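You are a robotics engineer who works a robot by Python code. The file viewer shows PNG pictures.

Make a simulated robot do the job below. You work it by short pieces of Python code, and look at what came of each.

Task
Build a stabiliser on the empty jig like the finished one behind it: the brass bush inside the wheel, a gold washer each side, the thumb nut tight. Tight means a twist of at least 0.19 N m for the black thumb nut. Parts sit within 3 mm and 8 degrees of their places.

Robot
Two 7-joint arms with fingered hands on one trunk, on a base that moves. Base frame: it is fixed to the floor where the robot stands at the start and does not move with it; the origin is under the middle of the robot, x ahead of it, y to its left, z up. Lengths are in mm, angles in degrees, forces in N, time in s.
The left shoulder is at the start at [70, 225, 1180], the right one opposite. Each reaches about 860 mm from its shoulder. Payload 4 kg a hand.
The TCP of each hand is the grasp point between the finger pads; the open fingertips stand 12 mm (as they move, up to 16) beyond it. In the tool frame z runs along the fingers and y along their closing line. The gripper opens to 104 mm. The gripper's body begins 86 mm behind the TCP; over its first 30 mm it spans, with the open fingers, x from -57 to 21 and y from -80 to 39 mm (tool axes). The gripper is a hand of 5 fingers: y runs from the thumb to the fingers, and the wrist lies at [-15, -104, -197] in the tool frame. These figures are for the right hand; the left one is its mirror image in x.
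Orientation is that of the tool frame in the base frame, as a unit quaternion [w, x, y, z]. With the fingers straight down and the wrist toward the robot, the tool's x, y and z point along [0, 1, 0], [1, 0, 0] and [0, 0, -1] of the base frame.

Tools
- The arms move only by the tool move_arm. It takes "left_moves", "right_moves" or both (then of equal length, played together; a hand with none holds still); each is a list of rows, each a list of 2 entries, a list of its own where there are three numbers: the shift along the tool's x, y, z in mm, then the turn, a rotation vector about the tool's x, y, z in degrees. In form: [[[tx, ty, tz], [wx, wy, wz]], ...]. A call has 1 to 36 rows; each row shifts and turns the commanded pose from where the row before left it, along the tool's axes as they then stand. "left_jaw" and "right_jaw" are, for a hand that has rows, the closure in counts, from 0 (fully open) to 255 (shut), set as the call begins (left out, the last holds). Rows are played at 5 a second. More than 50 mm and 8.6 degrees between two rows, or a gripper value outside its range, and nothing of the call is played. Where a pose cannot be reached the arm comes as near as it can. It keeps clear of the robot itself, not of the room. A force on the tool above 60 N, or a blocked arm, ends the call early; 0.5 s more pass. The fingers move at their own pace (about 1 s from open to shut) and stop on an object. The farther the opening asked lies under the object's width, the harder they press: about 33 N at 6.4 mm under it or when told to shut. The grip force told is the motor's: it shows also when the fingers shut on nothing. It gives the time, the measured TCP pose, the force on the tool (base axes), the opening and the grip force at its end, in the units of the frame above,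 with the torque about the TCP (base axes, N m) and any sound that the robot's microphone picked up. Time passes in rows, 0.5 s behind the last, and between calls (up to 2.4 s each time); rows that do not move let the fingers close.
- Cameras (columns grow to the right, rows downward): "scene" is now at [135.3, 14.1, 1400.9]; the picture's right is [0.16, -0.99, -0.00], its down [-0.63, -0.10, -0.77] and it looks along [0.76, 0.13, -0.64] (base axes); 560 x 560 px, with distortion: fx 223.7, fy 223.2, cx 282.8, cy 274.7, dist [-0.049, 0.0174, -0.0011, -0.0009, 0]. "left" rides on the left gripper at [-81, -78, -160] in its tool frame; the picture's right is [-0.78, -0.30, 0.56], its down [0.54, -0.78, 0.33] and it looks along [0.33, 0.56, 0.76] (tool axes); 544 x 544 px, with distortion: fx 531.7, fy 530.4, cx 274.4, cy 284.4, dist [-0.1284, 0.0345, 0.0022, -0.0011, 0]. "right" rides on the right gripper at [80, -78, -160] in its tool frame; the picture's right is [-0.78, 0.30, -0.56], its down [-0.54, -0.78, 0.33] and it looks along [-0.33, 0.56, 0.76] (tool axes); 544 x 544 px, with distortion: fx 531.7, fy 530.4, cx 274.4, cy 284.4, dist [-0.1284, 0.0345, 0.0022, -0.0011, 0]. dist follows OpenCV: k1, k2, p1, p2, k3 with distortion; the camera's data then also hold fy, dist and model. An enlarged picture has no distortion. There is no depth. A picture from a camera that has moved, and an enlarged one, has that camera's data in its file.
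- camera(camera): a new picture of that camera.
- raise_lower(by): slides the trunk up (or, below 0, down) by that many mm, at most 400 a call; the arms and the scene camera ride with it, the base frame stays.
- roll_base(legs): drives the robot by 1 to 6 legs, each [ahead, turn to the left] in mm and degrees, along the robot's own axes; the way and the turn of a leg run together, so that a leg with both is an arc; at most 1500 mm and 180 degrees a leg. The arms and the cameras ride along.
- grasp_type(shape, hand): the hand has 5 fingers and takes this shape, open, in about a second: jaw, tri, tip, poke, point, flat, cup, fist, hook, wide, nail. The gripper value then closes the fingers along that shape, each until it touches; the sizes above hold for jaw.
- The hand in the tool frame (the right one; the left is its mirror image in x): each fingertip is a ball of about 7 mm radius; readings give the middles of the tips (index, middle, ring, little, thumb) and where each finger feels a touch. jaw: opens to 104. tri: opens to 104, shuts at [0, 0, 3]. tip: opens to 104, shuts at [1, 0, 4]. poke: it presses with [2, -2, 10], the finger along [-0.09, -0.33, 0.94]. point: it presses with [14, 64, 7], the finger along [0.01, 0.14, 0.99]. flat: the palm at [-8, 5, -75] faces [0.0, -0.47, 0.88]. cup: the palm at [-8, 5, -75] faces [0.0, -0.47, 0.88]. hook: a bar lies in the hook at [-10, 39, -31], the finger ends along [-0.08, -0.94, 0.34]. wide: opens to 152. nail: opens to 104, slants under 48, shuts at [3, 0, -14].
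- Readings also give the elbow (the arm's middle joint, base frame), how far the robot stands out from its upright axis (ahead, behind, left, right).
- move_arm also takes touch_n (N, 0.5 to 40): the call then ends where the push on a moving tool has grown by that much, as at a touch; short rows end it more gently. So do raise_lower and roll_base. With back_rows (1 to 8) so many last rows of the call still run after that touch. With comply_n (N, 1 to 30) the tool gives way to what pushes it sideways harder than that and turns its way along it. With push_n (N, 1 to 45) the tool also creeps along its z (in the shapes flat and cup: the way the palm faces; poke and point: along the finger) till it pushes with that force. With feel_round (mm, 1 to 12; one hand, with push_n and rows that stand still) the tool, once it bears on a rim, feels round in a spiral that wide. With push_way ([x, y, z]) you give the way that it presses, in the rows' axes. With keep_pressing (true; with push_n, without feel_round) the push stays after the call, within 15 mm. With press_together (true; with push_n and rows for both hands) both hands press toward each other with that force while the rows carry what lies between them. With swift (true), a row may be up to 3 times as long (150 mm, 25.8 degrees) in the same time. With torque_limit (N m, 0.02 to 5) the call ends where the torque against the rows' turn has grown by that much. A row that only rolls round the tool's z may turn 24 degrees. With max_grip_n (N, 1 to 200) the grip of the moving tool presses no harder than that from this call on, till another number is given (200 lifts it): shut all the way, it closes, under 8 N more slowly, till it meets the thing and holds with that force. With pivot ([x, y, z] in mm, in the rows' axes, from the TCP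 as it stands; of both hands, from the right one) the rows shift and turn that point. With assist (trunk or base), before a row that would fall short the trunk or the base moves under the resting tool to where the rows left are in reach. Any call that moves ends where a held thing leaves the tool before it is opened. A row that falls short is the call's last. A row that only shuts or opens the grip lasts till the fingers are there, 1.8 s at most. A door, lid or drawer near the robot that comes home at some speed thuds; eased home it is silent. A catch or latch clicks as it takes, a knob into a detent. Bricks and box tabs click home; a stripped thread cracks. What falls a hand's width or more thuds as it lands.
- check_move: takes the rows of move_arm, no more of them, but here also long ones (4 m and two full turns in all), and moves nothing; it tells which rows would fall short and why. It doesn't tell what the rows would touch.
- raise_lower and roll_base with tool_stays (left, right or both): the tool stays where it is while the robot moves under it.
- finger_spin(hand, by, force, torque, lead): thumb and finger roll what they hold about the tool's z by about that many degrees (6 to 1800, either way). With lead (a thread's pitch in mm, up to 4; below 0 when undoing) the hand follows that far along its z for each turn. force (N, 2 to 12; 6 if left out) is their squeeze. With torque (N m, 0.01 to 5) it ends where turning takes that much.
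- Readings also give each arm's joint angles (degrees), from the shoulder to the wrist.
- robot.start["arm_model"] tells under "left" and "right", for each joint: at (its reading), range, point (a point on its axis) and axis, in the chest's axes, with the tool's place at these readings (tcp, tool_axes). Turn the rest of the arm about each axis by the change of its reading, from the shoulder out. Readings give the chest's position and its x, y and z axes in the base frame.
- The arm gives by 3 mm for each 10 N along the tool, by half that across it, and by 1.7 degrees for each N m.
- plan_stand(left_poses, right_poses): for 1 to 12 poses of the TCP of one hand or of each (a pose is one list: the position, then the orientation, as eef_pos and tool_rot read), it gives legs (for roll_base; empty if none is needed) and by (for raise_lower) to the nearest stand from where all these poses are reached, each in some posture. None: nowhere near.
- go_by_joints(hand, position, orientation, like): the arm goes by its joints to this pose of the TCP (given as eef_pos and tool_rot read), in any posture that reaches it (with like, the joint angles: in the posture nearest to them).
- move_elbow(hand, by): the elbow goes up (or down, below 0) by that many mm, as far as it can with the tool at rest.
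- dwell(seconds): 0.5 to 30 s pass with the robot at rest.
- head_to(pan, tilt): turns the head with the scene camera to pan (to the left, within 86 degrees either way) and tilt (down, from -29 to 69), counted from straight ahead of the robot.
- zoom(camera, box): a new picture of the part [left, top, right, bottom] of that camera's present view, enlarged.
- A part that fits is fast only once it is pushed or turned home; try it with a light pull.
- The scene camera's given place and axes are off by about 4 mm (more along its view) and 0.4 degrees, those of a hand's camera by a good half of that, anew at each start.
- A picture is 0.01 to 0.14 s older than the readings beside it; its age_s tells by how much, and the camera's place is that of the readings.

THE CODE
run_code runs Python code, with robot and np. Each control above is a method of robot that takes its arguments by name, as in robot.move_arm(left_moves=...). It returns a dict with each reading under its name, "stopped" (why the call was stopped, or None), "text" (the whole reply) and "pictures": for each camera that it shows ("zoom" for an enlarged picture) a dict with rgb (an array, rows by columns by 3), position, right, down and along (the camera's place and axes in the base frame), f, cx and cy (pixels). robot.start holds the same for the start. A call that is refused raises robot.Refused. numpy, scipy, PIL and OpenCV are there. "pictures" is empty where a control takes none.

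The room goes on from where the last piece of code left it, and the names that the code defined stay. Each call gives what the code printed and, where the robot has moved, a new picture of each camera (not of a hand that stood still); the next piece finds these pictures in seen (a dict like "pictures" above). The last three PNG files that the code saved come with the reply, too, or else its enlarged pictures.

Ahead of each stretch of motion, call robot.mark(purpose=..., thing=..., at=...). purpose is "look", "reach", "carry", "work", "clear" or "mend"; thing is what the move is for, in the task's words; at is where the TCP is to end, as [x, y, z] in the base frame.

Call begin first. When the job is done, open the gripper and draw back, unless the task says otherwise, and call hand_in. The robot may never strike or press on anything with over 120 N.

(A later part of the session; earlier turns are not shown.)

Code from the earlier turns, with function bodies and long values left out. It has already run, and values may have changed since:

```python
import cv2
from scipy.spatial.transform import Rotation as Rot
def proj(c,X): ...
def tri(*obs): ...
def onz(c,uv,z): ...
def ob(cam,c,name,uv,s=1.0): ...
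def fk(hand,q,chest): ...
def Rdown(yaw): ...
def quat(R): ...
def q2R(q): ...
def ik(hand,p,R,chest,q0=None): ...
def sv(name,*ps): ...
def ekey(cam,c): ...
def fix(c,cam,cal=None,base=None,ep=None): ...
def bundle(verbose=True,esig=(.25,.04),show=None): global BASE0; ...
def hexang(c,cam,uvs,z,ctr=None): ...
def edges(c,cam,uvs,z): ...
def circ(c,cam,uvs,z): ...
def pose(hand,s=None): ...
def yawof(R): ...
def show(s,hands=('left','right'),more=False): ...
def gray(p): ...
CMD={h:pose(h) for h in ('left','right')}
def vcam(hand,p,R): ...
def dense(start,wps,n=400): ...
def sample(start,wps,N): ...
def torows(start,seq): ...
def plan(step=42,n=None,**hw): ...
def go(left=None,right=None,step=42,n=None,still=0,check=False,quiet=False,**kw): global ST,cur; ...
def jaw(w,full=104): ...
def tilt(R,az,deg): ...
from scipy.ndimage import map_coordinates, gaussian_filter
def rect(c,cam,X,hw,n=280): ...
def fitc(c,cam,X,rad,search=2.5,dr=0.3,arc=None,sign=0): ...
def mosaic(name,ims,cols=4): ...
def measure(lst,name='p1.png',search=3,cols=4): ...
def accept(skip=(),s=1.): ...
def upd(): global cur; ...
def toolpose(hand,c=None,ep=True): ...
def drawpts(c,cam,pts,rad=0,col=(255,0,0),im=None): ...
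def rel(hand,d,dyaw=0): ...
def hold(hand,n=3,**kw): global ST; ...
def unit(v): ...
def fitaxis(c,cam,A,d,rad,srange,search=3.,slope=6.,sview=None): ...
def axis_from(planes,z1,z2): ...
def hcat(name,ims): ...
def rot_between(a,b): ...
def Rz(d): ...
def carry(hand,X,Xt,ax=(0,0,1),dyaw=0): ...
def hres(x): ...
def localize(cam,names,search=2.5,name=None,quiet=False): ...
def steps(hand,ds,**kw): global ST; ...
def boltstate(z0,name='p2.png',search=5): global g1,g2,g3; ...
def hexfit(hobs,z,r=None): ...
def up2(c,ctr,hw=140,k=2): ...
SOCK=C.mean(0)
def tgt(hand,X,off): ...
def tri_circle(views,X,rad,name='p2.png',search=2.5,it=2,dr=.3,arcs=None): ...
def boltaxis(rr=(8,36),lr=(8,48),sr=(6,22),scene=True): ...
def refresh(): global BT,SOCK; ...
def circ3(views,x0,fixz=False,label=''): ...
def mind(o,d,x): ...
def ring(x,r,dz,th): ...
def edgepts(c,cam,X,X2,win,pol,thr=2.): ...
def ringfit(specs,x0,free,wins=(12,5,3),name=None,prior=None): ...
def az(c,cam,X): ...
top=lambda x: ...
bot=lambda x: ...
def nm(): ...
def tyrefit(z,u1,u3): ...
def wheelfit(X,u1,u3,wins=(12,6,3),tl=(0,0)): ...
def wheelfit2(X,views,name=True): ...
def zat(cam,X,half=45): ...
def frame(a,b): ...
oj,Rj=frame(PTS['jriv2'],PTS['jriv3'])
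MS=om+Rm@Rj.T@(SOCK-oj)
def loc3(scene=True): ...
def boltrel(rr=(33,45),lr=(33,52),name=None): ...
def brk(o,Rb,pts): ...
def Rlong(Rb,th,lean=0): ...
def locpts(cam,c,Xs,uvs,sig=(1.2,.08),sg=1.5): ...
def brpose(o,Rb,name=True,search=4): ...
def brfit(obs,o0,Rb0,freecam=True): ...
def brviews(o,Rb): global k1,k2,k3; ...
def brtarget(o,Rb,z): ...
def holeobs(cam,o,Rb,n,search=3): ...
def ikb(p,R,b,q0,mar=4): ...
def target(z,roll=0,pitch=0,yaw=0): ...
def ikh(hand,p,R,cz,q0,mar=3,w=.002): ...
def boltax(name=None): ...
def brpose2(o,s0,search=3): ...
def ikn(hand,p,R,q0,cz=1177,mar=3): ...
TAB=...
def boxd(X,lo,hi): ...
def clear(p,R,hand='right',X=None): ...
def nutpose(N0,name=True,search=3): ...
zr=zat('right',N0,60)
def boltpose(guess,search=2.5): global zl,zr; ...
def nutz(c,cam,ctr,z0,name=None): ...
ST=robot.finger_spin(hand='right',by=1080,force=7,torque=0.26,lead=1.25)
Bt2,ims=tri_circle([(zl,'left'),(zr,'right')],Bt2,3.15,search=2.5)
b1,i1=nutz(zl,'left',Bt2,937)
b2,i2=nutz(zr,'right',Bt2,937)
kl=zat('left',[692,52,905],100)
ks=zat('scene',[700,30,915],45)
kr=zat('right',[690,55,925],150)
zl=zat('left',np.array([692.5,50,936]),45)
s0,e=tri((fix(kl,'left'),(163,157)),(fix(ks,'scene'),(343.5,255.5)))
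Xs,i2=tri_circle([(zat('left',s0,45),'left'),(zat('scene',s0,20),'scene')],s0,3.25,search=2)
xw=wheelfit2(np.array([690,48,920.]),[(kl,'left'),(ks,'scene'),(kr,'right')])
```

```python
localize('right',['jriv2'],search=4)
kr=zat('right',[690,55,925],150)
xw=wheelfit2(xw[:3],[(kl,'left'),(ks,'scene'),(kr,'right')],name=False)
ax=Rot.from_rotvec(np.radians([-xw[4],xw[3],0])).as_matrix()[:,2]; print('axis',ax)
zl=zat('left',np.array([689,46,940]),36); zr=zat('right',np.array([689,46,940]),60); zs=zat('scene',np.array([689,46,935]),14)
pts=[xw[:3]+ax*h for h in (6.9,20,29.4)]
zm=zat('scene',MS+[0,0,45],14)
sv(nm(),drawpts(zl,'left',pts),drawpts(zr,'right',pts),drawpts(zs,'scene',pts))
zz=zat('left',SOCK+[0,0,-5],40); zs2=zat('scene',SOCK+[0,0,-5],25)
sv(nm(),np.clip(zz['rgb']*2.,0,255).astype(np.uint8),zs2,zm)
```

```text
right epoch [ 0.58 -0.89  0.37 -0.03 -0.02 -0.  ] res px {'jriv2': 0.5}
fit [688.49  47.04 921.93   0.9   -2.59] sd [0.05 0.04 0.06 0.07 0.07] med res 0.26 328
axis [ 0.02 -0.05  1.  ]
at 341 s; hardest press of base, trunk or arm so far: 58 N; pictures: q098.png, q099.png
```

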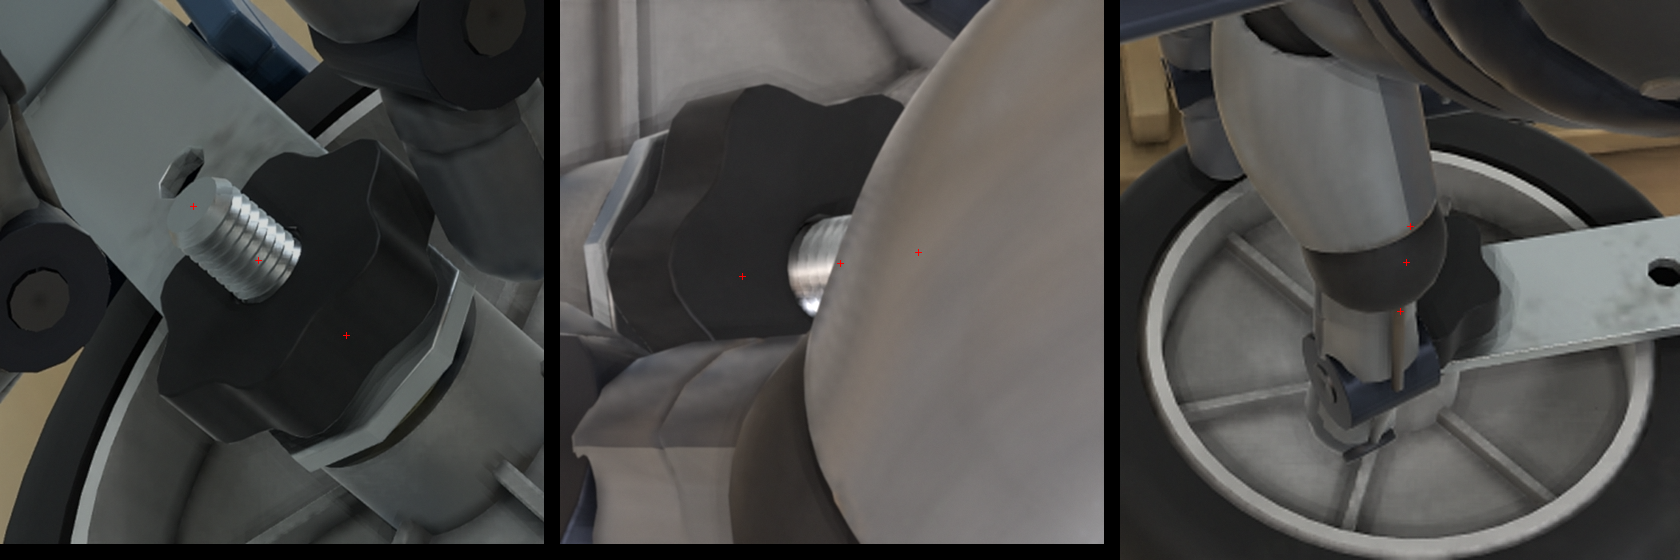

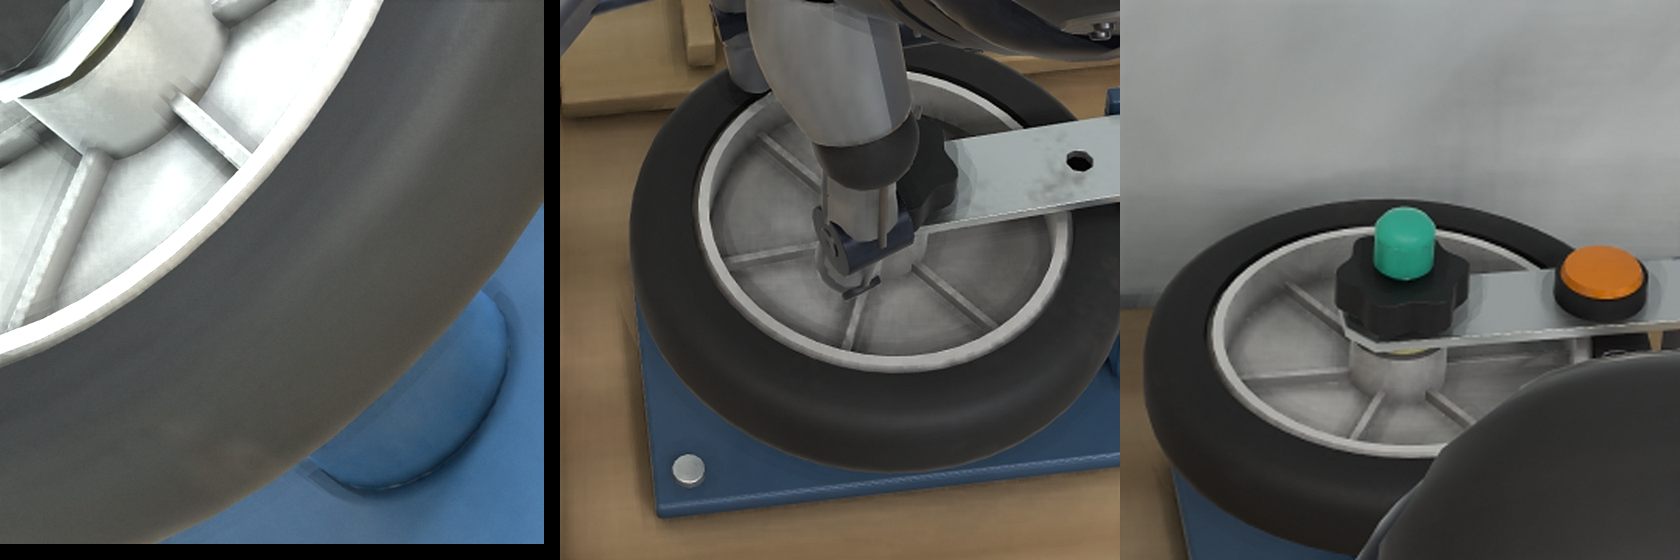

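```python
def nutfit(views,ctr,ax,dz=2.5,dxy=1.5,name=None):
    from scipy.optimize import minimize
    Q=rot_between([0,0,1],ax); th=np.radians(np.arange(0,360,2.)); G=[]
    for c,cam in views:
        im=gaussian_filter(c['rgb'].astype(float).mean(2),1.2); gy,gx=np.gradient(im); G.append((fix(c,cam),gx,gy))
    def outline(q,cf):
        r=14.15+1.45*np.cos(6*(th-np.radians(q[3]))); return proj(cf,np.array(ctr)+q[:3]+np.stack([r*np.cos(th),r*np.sin(th),0*th],1)@Q.T)
    def sc(q):
        s=0
        for cf,gx,gy in G:
            uv=outline(np.array(q),cf); t=np.roll(uv,-1,0)-np.roll(uv,1,0); t/=np.linalg.norm(t,axis=1)[:,None]
            g=np.abs(map_coordinates(gx,[uv[:,1],uv[:,0]],order=1)*t[:,1]-map_coordinates(gy,[uv[:,1],uv[:,0]],order=1)*t[:,0]); s+=np.minimum(g,2.5).mean()
        return s
    gs=np.arange(-dxy,dxy+.01,.5)
    best=max((sc((x,y,z,a)),x,y,z,a) for x in gs for y in gs for z in np.arange(-dz,dz+.01,.5) for a in range(0,60,4))
    q=minimize(lambda q:-sc(q),best[1:],method='Nelder-Mead',options=dict(initial_simplex=np.array(best[1:])+np.vstack([np.zeros(4),np.diag([.2,.2,.2,1.5])]))).x
    ims=[]
    for (c,cam),(cf,_,_) in zip(views,G):
        im2=np.clip(c['rgb']*2.,0,255).astype(np.uint8)
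        for u,v in outline(q,cf)[::2]: cv2.circle(im2,(int(u),int(v)),1,(255,0,0),-1)
        ims.append(im2)
    if name: sv(name,*ims)
    print('nut top',np.array(ctr)+q[:3],'lobe at %.1f'%(q[3]%60),'score %.2f'%sc(q)); return np.array(ctr)+q[:3],q[3]%60
Nt,lob=nutfit([(zl,'left'),(zr,'right'),(zs,'scene')],xw[:3]+ax*19.4,ax,name=nm())
Mt,ml=nutfit([(zm,'scene')],MS+[0,0,47.3],[0,0,1],dxy=0,dz=3,name=nm()); print(Mt-MS)
print(toolpose('right')[0],CMD['right'][0])
```

```text
nut top [689.12  45.51 940.31] lobe at 23.6 score 3.72
nut top [952.21  62.78 936.77] lobe at 45.7 score 1.92
[-0.76 -0.14 48.04]
[691.44  67.11 935.99] [691.5  67.4 936.2]
at 341 s; hardest press of base, trunk or arm so far: 58 N; pictures: q100.png, q101.png
```

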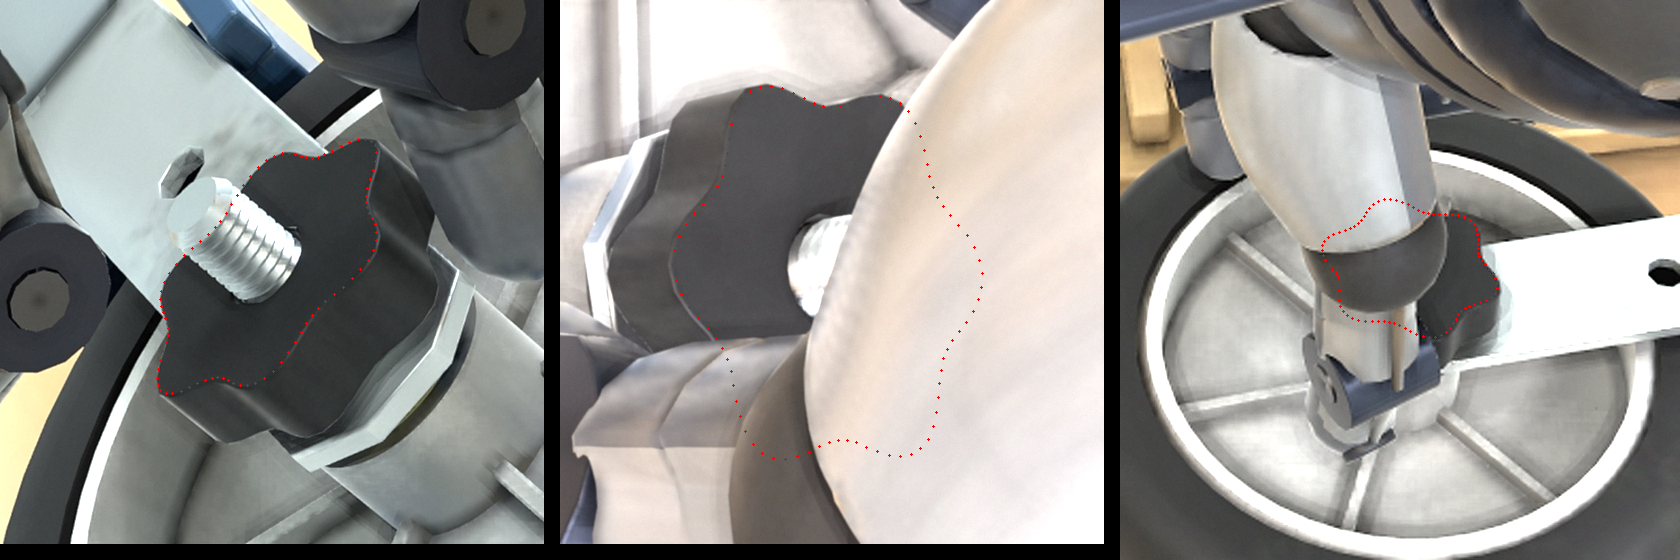

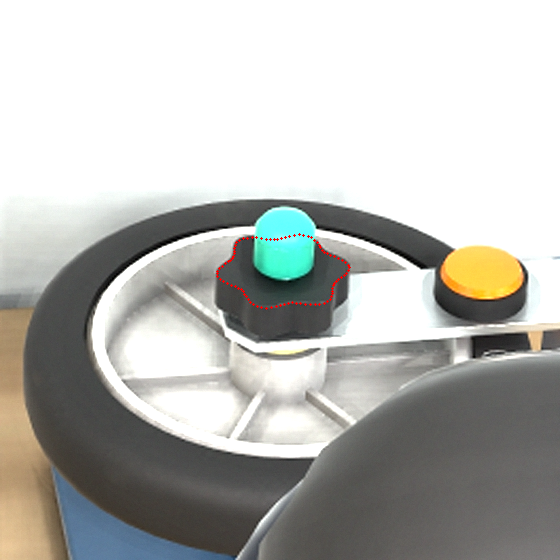

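```python
pt,Rt=toolpose('right'); bias=CMD['right'][0]-pt
Nc=Nt-ax*5.2
def pinch(yw,C,dz=0): 
    R=Rdown(yw); return (C-R@np.array([-.3,-.6,3.5])+bias+[0,0,dz],R)
for yw in (53.6,48,-6.4):
    print(yw); go(right=[pinch(yw,Nc)],check=True)
    q,e,pts=ikh('right',*pinch(yw,Nc),1178,np.array(ST['right_joint angles']),w=.02); print(q.round(0),e)
    print([round(clear(p,R,X=TAB+Rj@[9.5,0,3])) for p,R in sample(CMD['right'],[pinch(yw,Nc)],6)])
```

```text
53.6
4 rows every row is in reach
right fingertips at the last pose, as now bent (base frame): [[707.0, 71.0, 935.0], [694.0, 38.0, 986.0], [705.0, 26.0, 994.0], [713.0, 18.0, 1001.0], [670.0, 21.0, 936.0]]
[ 104.   20. -115.  102. -104.   36. -141.] 0.020475148881067707
[38, 32, 25, 18, 12, 8]
48
3 rows every row is in reach
right fingertips at the last pose, as now bent (base frame): [[710.0, 69.0, 935.0], [693.0, 37.0, 986.0], [703.0, 24.0, 994.0], [710.0, 16.0, 1001.0], [667.0, 23.0, 936.0]]
[ 106.   19. -117.  104. -110.   37. -130.] 0.013657345160233283
[39, 34, 27, 21, 16, 13]
-6.4
6 rows every row is in reach
right fingertips at the last pose, as now bent (base frame): [[720.0, 43.0, 935.0], [684.0, 37.0, 986.0], [680.0, 22.0, 994.0], [677.0, 11.0, 1001.0], [657.0, 50.0, 936.0]]
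[ 107.    6. -115.  102. -116.   74.  -69.] 0.008616705639919772
[42, 41, 36, 28, 19, 14]
at 341 s; hardest press of base, trunk or arm so far: 58 N; pictures: scene
```

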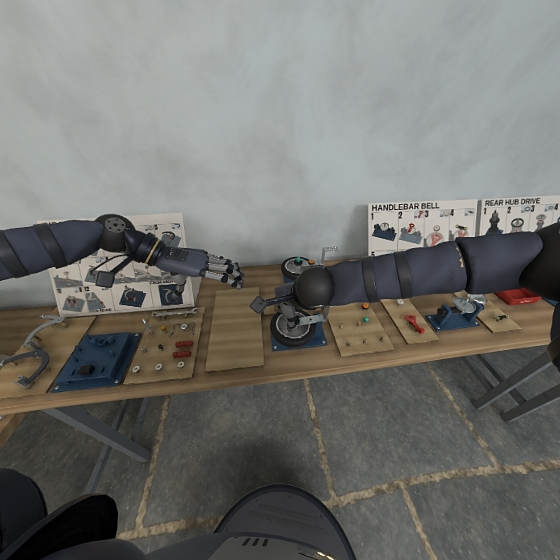

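```python
tp=pinch(53.6,Nc)
robot.mark(purpose='mend',thing='thumb nut (set the bolt head back in the socket)',at=tp[0].round(0).tolist())
go(right=[tp],n=6,still=1,touch_n=4)
upd(); localize('left',['jriv1','jriv2'],search=3); localize('right',['jriv2'],search=4,name=nm())
pt,Rt=toolpose('right'); print('nut centre in tool',Rt.T@(Nc-pt),ST['right_fingertips'])
zl=zat('left',Nt,45); zr=zat('right',Nt,90)
Nt2,lob=nutfit([(zl,'left'),(zr,'right')],Nt,ax,dz=1,dxy=1,name=nm())
```

```text
t 342.4 stopped None
right [689.9  46.3 938.4] yaw 53.53 zaxis [0.18 0.18] F [0.6, 0.1, -0.6] T [-0.02, -0.01, -0.01] w 46.7 gf 0.1
  > right joints allow a turn about the tool's z of: [350.0, 0.0]
  > hardest press of base, trunk or arm so far: 58 N
  > stops so far: 1
left epoch [ 0.67 -0.13 -0.12 -0.01 -0.04  0.01] res px {'jriv1': 0.7, 'jriv2': 0.3}
right epoch [ 1.65 -1.32  0.36 -0.03 -0.04 -0.01] res px {'jriv2': 0.7}
nut centre in tool [-0.24 -1.21  4.49] [[0.2, 31.6, 3.7], [-9.0, -4.0, -47.6], [-25.5, -6.6, -55.0], [-36.1, -8.0, -61.8], [0.2, -31.9, 3.1]]
nut top [689.46  45.2  940.11] lobe at 23.5 score 4.20
at 342 s; hardest press of base, trunk or arm so far: 58 N; pictures: scene, right, q102.png, q103.png
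```

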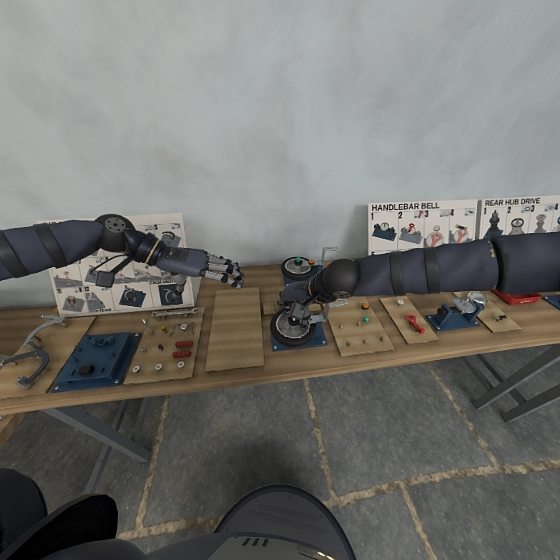

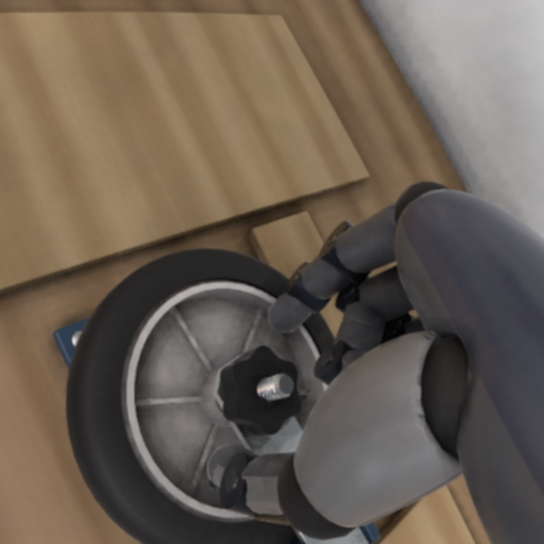

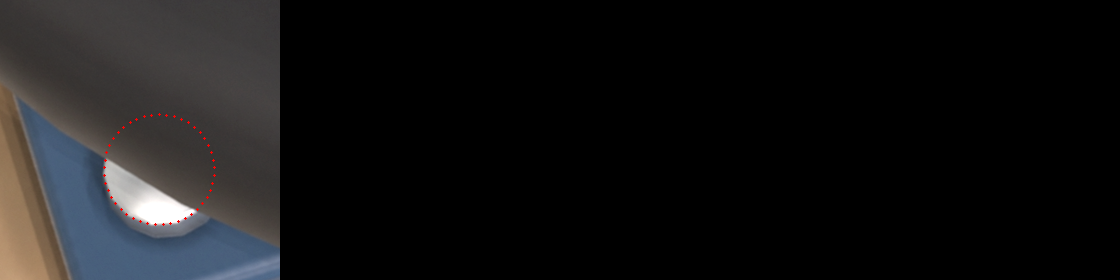

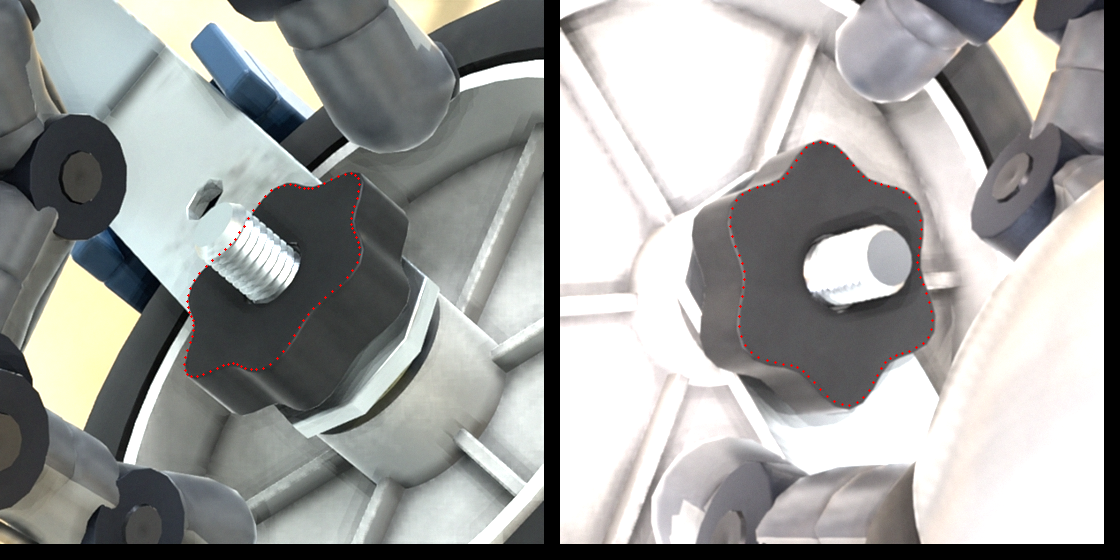

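```python
hold('right',4,right_jaw=255,max_grip_n=7.5); print(ST['right_fingertips'])
def stack(Nt,xw,s0,pics=True,rm=('jriv2',)):
    global zl,zr,kl,ks,kr
    upd(); localize('left',['jriv1','jriv2'],search=3,quiet=True); localize('scene',['jriv2','jriv3'],search=4,quiet=True); localize('right',list(rm),search=3.5,quiet=True)
    kl=zat('left',[692,52,905],100); ks=zat('scene',[700,30,915],45); kr=zat('right',[690,55,925],150)
    xw=wheelfit2(np.array(xw[:3]),[(kl,'left'),(ks,'scene'),(kr,'right')],name=False)
    ax=Rot.from_rotvec(np.radians([-xw[4],xw[3],0])).as_matrix()[:,2]
    zl=zat('left',Nt,45); zr=zat('right',Nt,90)
    Nt,lob=nutfit([(zl,'left'),(zr,'right')],Nt,ax,dz=1.5,dxy=1.5,name=nm())
    head=xw[:3]-ax*32.8
    print('head',head-SOCK,'tool',toolpose('right')[0])
    if pics: sv(nm(),kl,ks,kr)
    return Nt,xw,lob
Nt,xw,lob=stack(Nt2,xw,Xs)
```

```text
t 344.4 stopped None
right [690.   45.8 938.1] yaw 53.38 zaxis [-0.04  0.25] F [-0.9, -0.4, -0.2] T [0.04, 0.0, 0.04] w 28.0 gf 4.0
  > left_mean force: [-0.22, 0.01, -0.09]
  > right_mean force: [-0.05, 0.2, -0.03]
  > right_touch: [[-1.9, 15.2, 4.6], -, -, -, [-0.1, -16.6, 3.1]]
  > right joints allow a turn about the tool's z of: [350.0, 0.0]
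  > hardest press of base, trunk or arm so far: 58 N
  > stops so far: 1
[[-0.2, 20.0, 3.4], [-8.4, -4.0, -54.2], [-24.9, -6.3, -61.4], [-35.9, -8.4, -66.6], [-0.9, -22.7, 2.8]]
fit [688.84  46.87 921.82   0.9   -2.61] sd [0.04 0.03 0.05 0.08 0.07] med res 0.27 323
nut top [689.6   45.22 940.26] lobe at 23.2 score 4.37
head [-4.48 -9.89 -0.09] tool [689.64  45.89 939.14]
at 344 s; hardest press of base, trunk or arm so far: 58 N; pictures: scene, right, q104.png, q105.png
```

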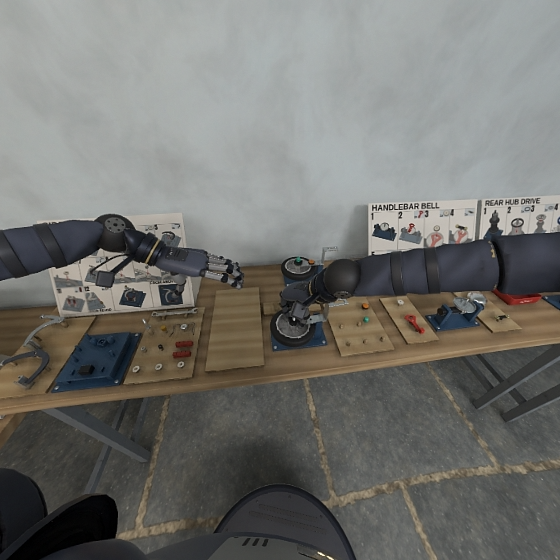

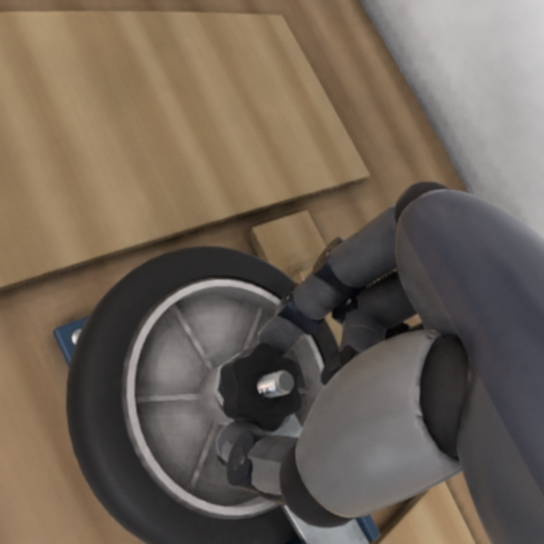

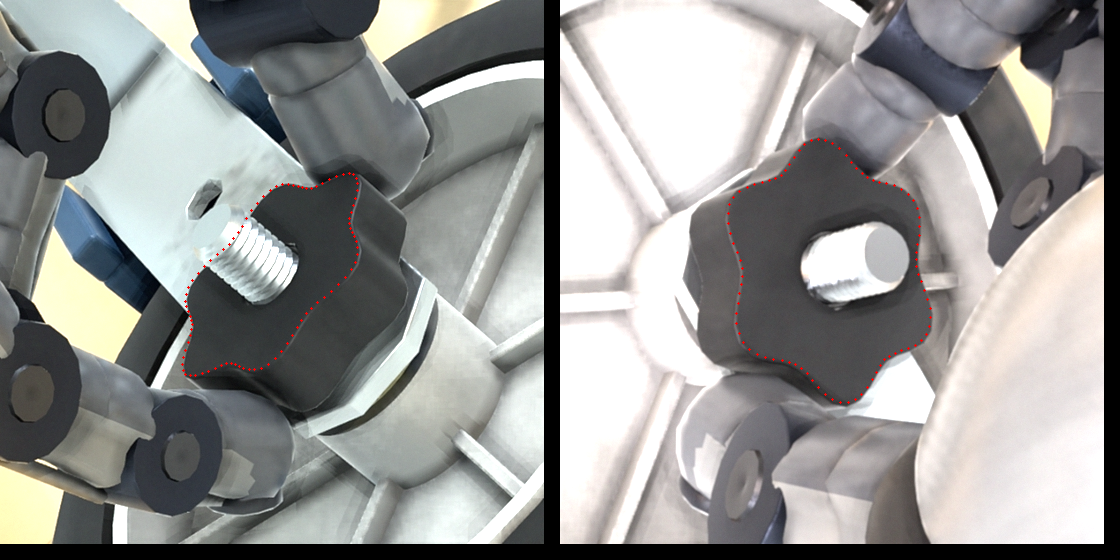

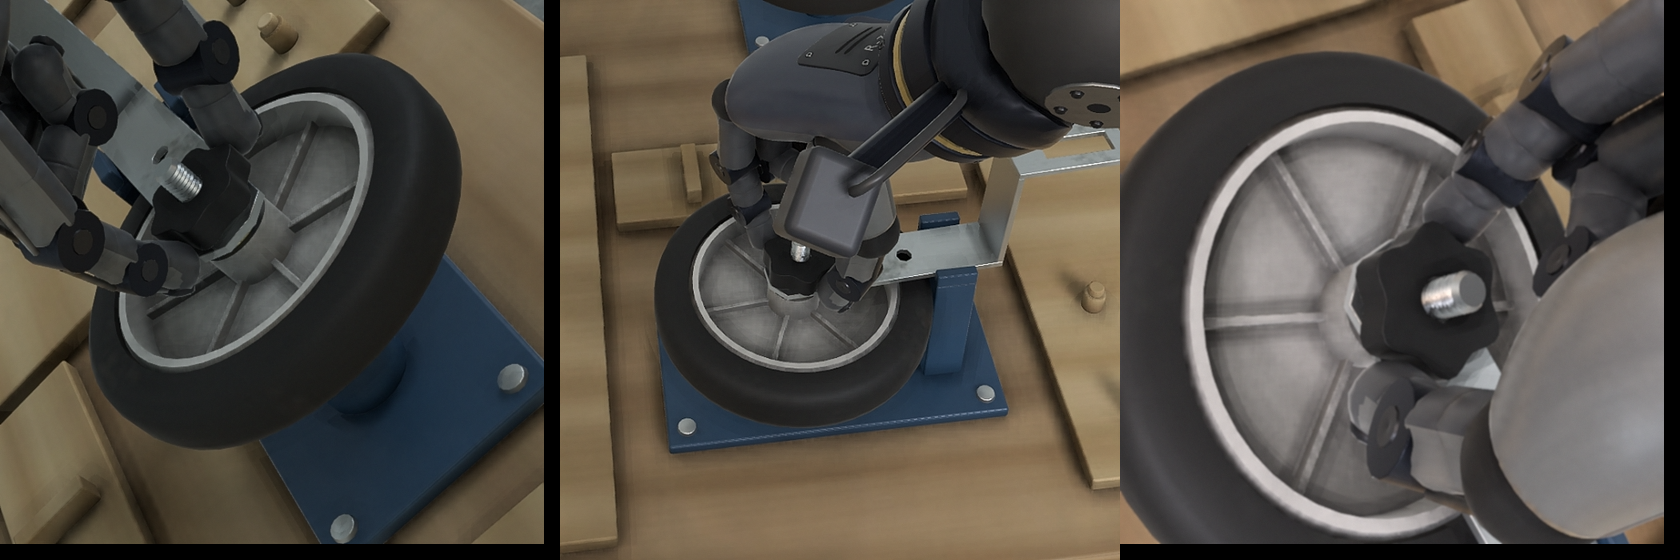

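```python
p0,R0=CMD['right']; d=np.array([4.5,9.9,0])
wp=[(p0+[0,0,2.5],R0),(p0+d*.5+[0,0,3],Rz(-2.7)@R0),(p0+d+[0,0,3],Rz(-5.3)@R0)]
hold('right',2,right_jaw=255,max_grip_n=11)
go(right=wp,n=8,still=3); print(ST['right_fingertips'])
Nt,xw,lob=stack(Nt+d+[0,0,1],xw[:3]+d+[0,0,1],Xs)
```

```text
t 345.1 stopped None
right [690.   45.8 938.1] yaw 53.38 zaxis [-0.04  0.25] F [-1.6, 0.4, -0.6] T [0.02, 0.02, -0.01] w 27.2 gf 4.9
  > left_mean force: [-0.12, 0.03, 0.11]
  > right_mean force: [0.0, 0.12, 0.01]
  > right_touch: [[0.3, 15.0, 4.5], -, -, -, [-0.2, -17.3, 2.5]]
  > right joints allow a turn about the tool's z of: [350.0, 0.0]
  > hardest press of base, trunk or arm so far: 58 N
  > stops so far: 1
t 347.4 stopped None
right [693.3  56.1 942.3] yaw 48.67 zaxis [-0.07  0.15] F [0.3, -0.2, -2.9] T [0.02, -0.01, -0.03] w 26.6 gf 10.9
  > left_mean force: [0.05, -0.13, 0.21]
  > right_mean force: [-0.36, 0.03, -2.4]
  > right_touch: [[0.1, 13.8, 4.0], -, -, -, [-0.7, -15.9, 3.1]]
  > right joints allow a turn about the tool's z of: [120.0, -10.0]
  > hardest press of base, trunk or arm so far: 58 N
  > stops so far: 1
[[1.1, 19.2, 3.7], [-9.2, -2.4, -58.1], [-25.9, -4.3, -65.4], [-37.3, -4.9, -70.6], [0.7, -21.7, 3.2]]
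fit [692.37  57.39 925.24   2.27  -4.15] sd [0.04 0.03 0.05 0.06 0.07] med res 0.23 324
nut top [693.24  55.38 943.7 ] lobe at 17.8 score 4.19
head [-1.73  1.51  3.4 ] tool [693.32  56.56 942.53]
at 347 s; hardest press of base, trunk or arm so far: 58 N; pictures: scene, right, q106.png, q107.png
```

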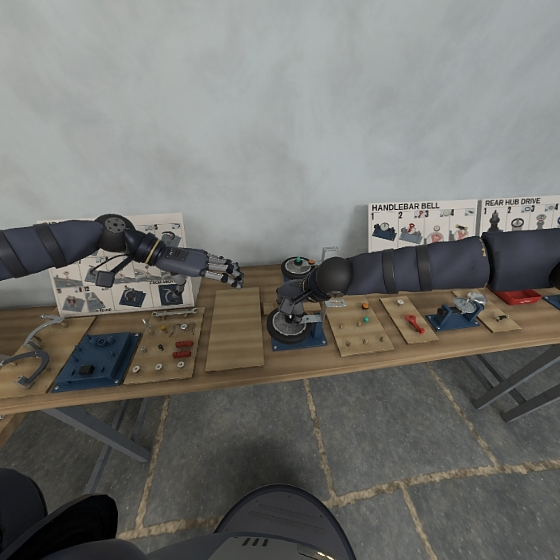

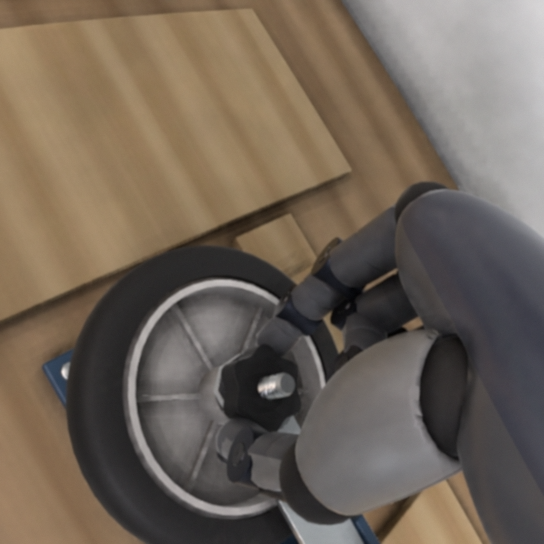

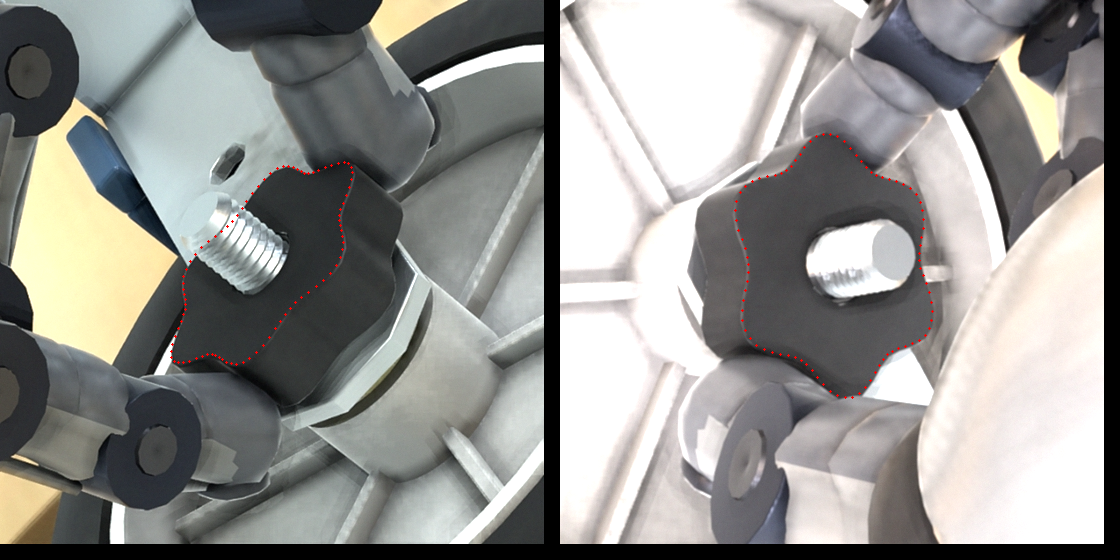

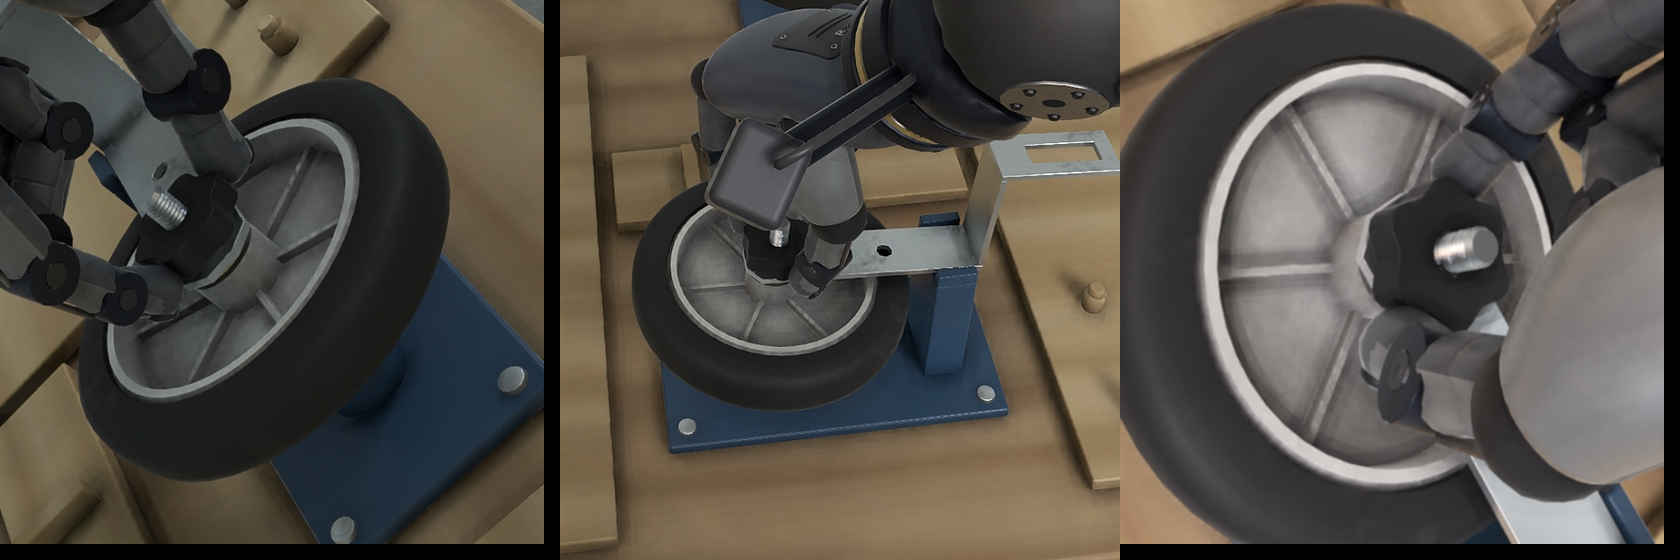

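```python
steps('right',[[.7,.1,-1.2],[.4,.1,-1.2],[0,0,-1.2],[0,.1,-1],[0,.3,-1],[-.1,.4,-1],[-.2,.5,-1],[-.2,.5,-1],[-.1,.4,-1],[0,0,-1],[0,0,0],[0,0,0]],touch_n=4.5); print(ST['right_fingertips'])
dz=pose('right')[0][2]-942.3
Nt,xw,lob=stack(Nt+[.5,1,dz],xw[:3]+[.5,.5,dz],Xs)
```

```text
t 349.4 stopped stopped in row 7 (right hand): the force on the tool changed by as much as was asked; the commanded pose now lies on the row's line, as far along as the tool got
right [694.1  56.7 938.8] yaw 48.53 zaxis [-0.17  0.19] F [-0.1, -0.2, -0.8] T [0.0, -0.03, -0.06] w 26.7 gf 11.2
  > right_touch: [[-0.6, 14.4, 3.9], -, -, -, [-0.7, -16.5, 2.9]]
  > right joints allow a turn about the tool's z of: [120.0, -10.0]
  > hardest press of base, trunk or arm so far: 58 N
  > stops so far: 1
  > stopped in row 7 (right hand): the force on the tool changed by as much as was asked; the commanded pose now lies on the row's line, as far along as the tool got
[[1.3, 18.5, 3.7], [-9.2, -2.4, -58.1], [-25.9, -4.3, -65.4], [-37.3, -4.9, -70.6], [0.3, -22.3, 2.9]]
fit [694.05  56.49 921.9    1.13  -2.38] sd [0.04 0.03 0.05 0.07 0.07] med res 0.25 332
nut top [694.59  55.07 940.15] lobe at 17.5 score 3.93
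head [ 0.6  -0.41 -0.02] tool [694.66  56.39 938.54]
at 349 s; hardest press of base, trunk or arm so far: 58 N; pictures: scene, right, q108.png, q109.png
```

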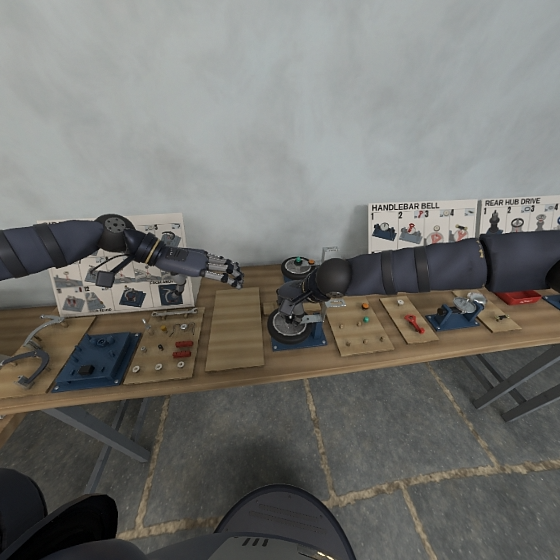

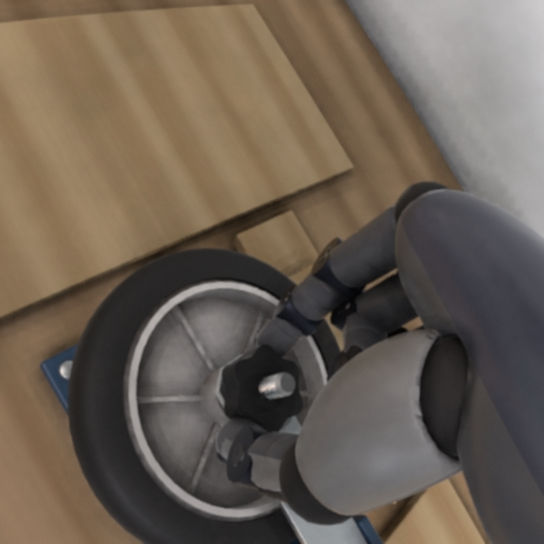

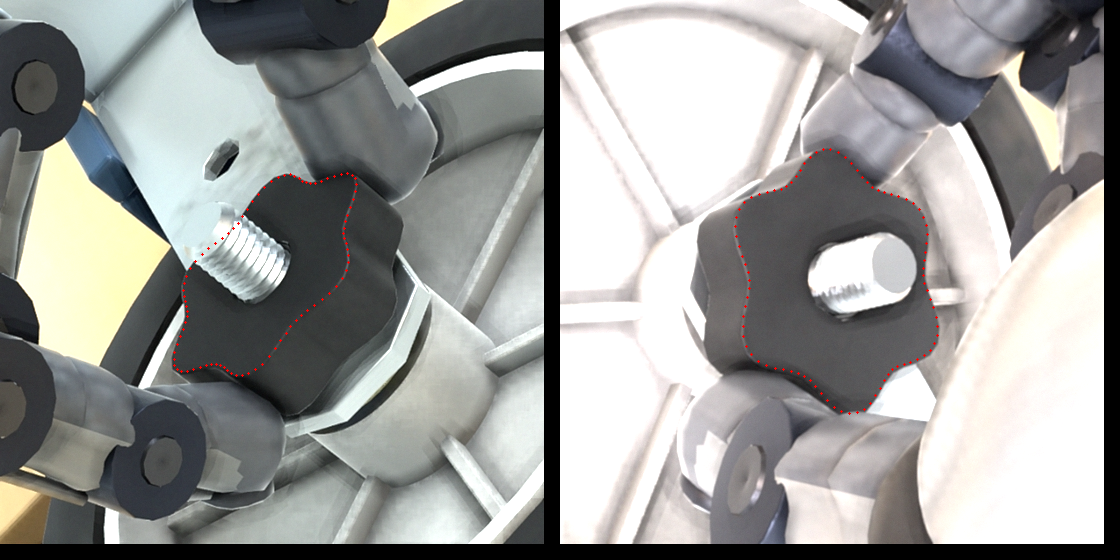

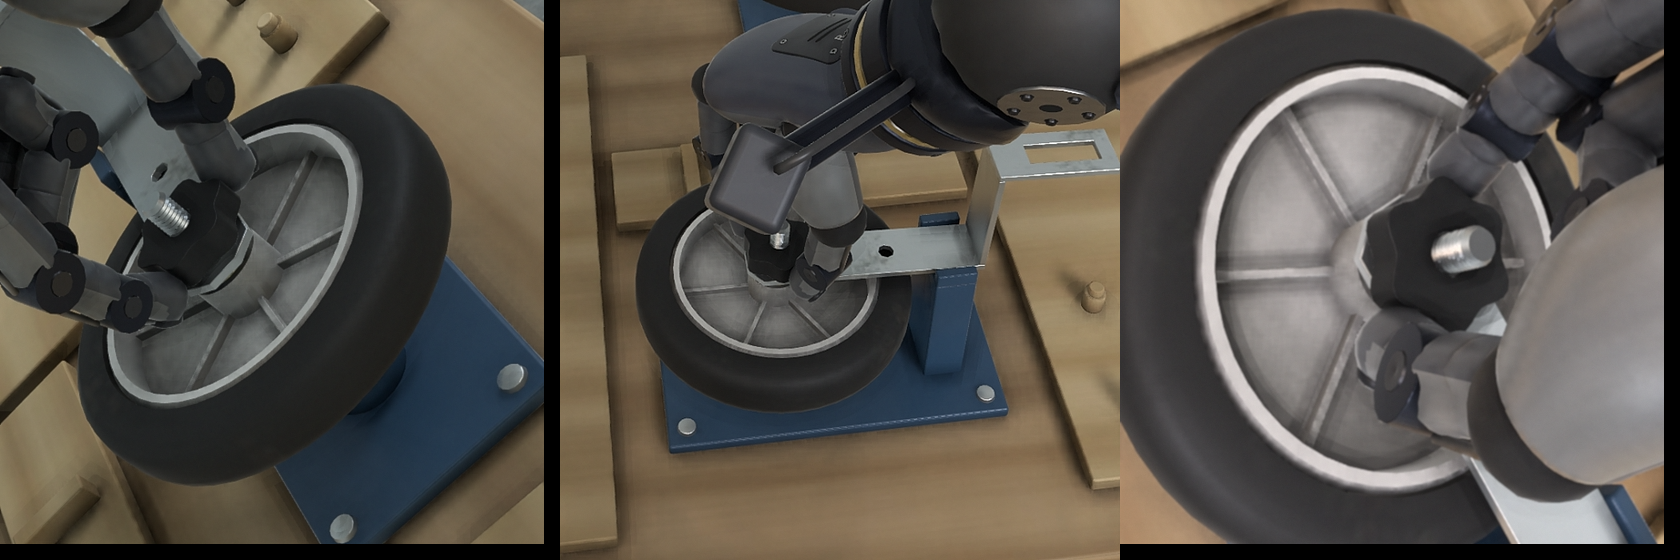

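```python
p0,R0=CMD['right']; sh=R0.T@np.array([-.6,.4,0])
rows=[[sh.round(3).tolist(),[0,0,0]],[[0,0,0],[0,0,0]]]+[[[0,0,0],[0,0,3.]]]*22
ST=robot.move_arm(right_moves=rows,pivot=[-.5,-1,3.5],push_n=1.5,torque_limit=0.09); show(ST,('right',),more=True); CMD['right']=pose('right')
dz=pose('right')[0][2]-938.5
Nt,xw,lob=stack(Nt+[-.5,.5,dz],xw[:3]+[-.5,.5,dz],Xs)
```

```text
t 351.7 stopped stopped in row 8 (right hand): the torque grew by the amount asked; the commanded pose is now the measured one
right [695.4  57.  939.3] yaw 34.82 zaxis [-0.15  0.46] F [0.3, -0.2, -0.6] T [0.07, -0.02, 0.11] w 24.8 gf 10.8
  tips [[0.6, 19.3, 5.0], [-9.2, -2.4, -58.1], [-25.9, -4.3, -65.4], [-37.3, -4.9, -70.6], [-0.4, -23.0, 2.8]] q [106.2, 15.2, -116.2, 103.5, -117.1, 45.2, -109.9] elbow [561.1, -293.9, 1261.1]
  > right_touch: [[0.6, 14.3, 4.6], -, -, -, [-2.1, -15.8, 2.6]]
  > right joints allow a turn about the tool's z of: [110.0, -20.0]
  > hardest press of base, trunk or arm so far: 58 N
  > stops so far: 1
  > stopped in row 8 (right hand): the torque grew by the amount asked; the commanded pose is now the measured one
fit [695.07  56.72 922.05   1.42  -2.5 ] sd [0.05 0.04 0.07 0.1  0.1 ] med res 0.39 340
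nut top [695.35  55.63 940.56] lobe at 14.2 score 3.56
head [ 1.46 -0.1   0.14] tool [695.27  56.98 938.04]
at 352 s; hardest press of base, trunk or arm so far: 58 N; pictures: scene, right, q110.png, q111.png
```

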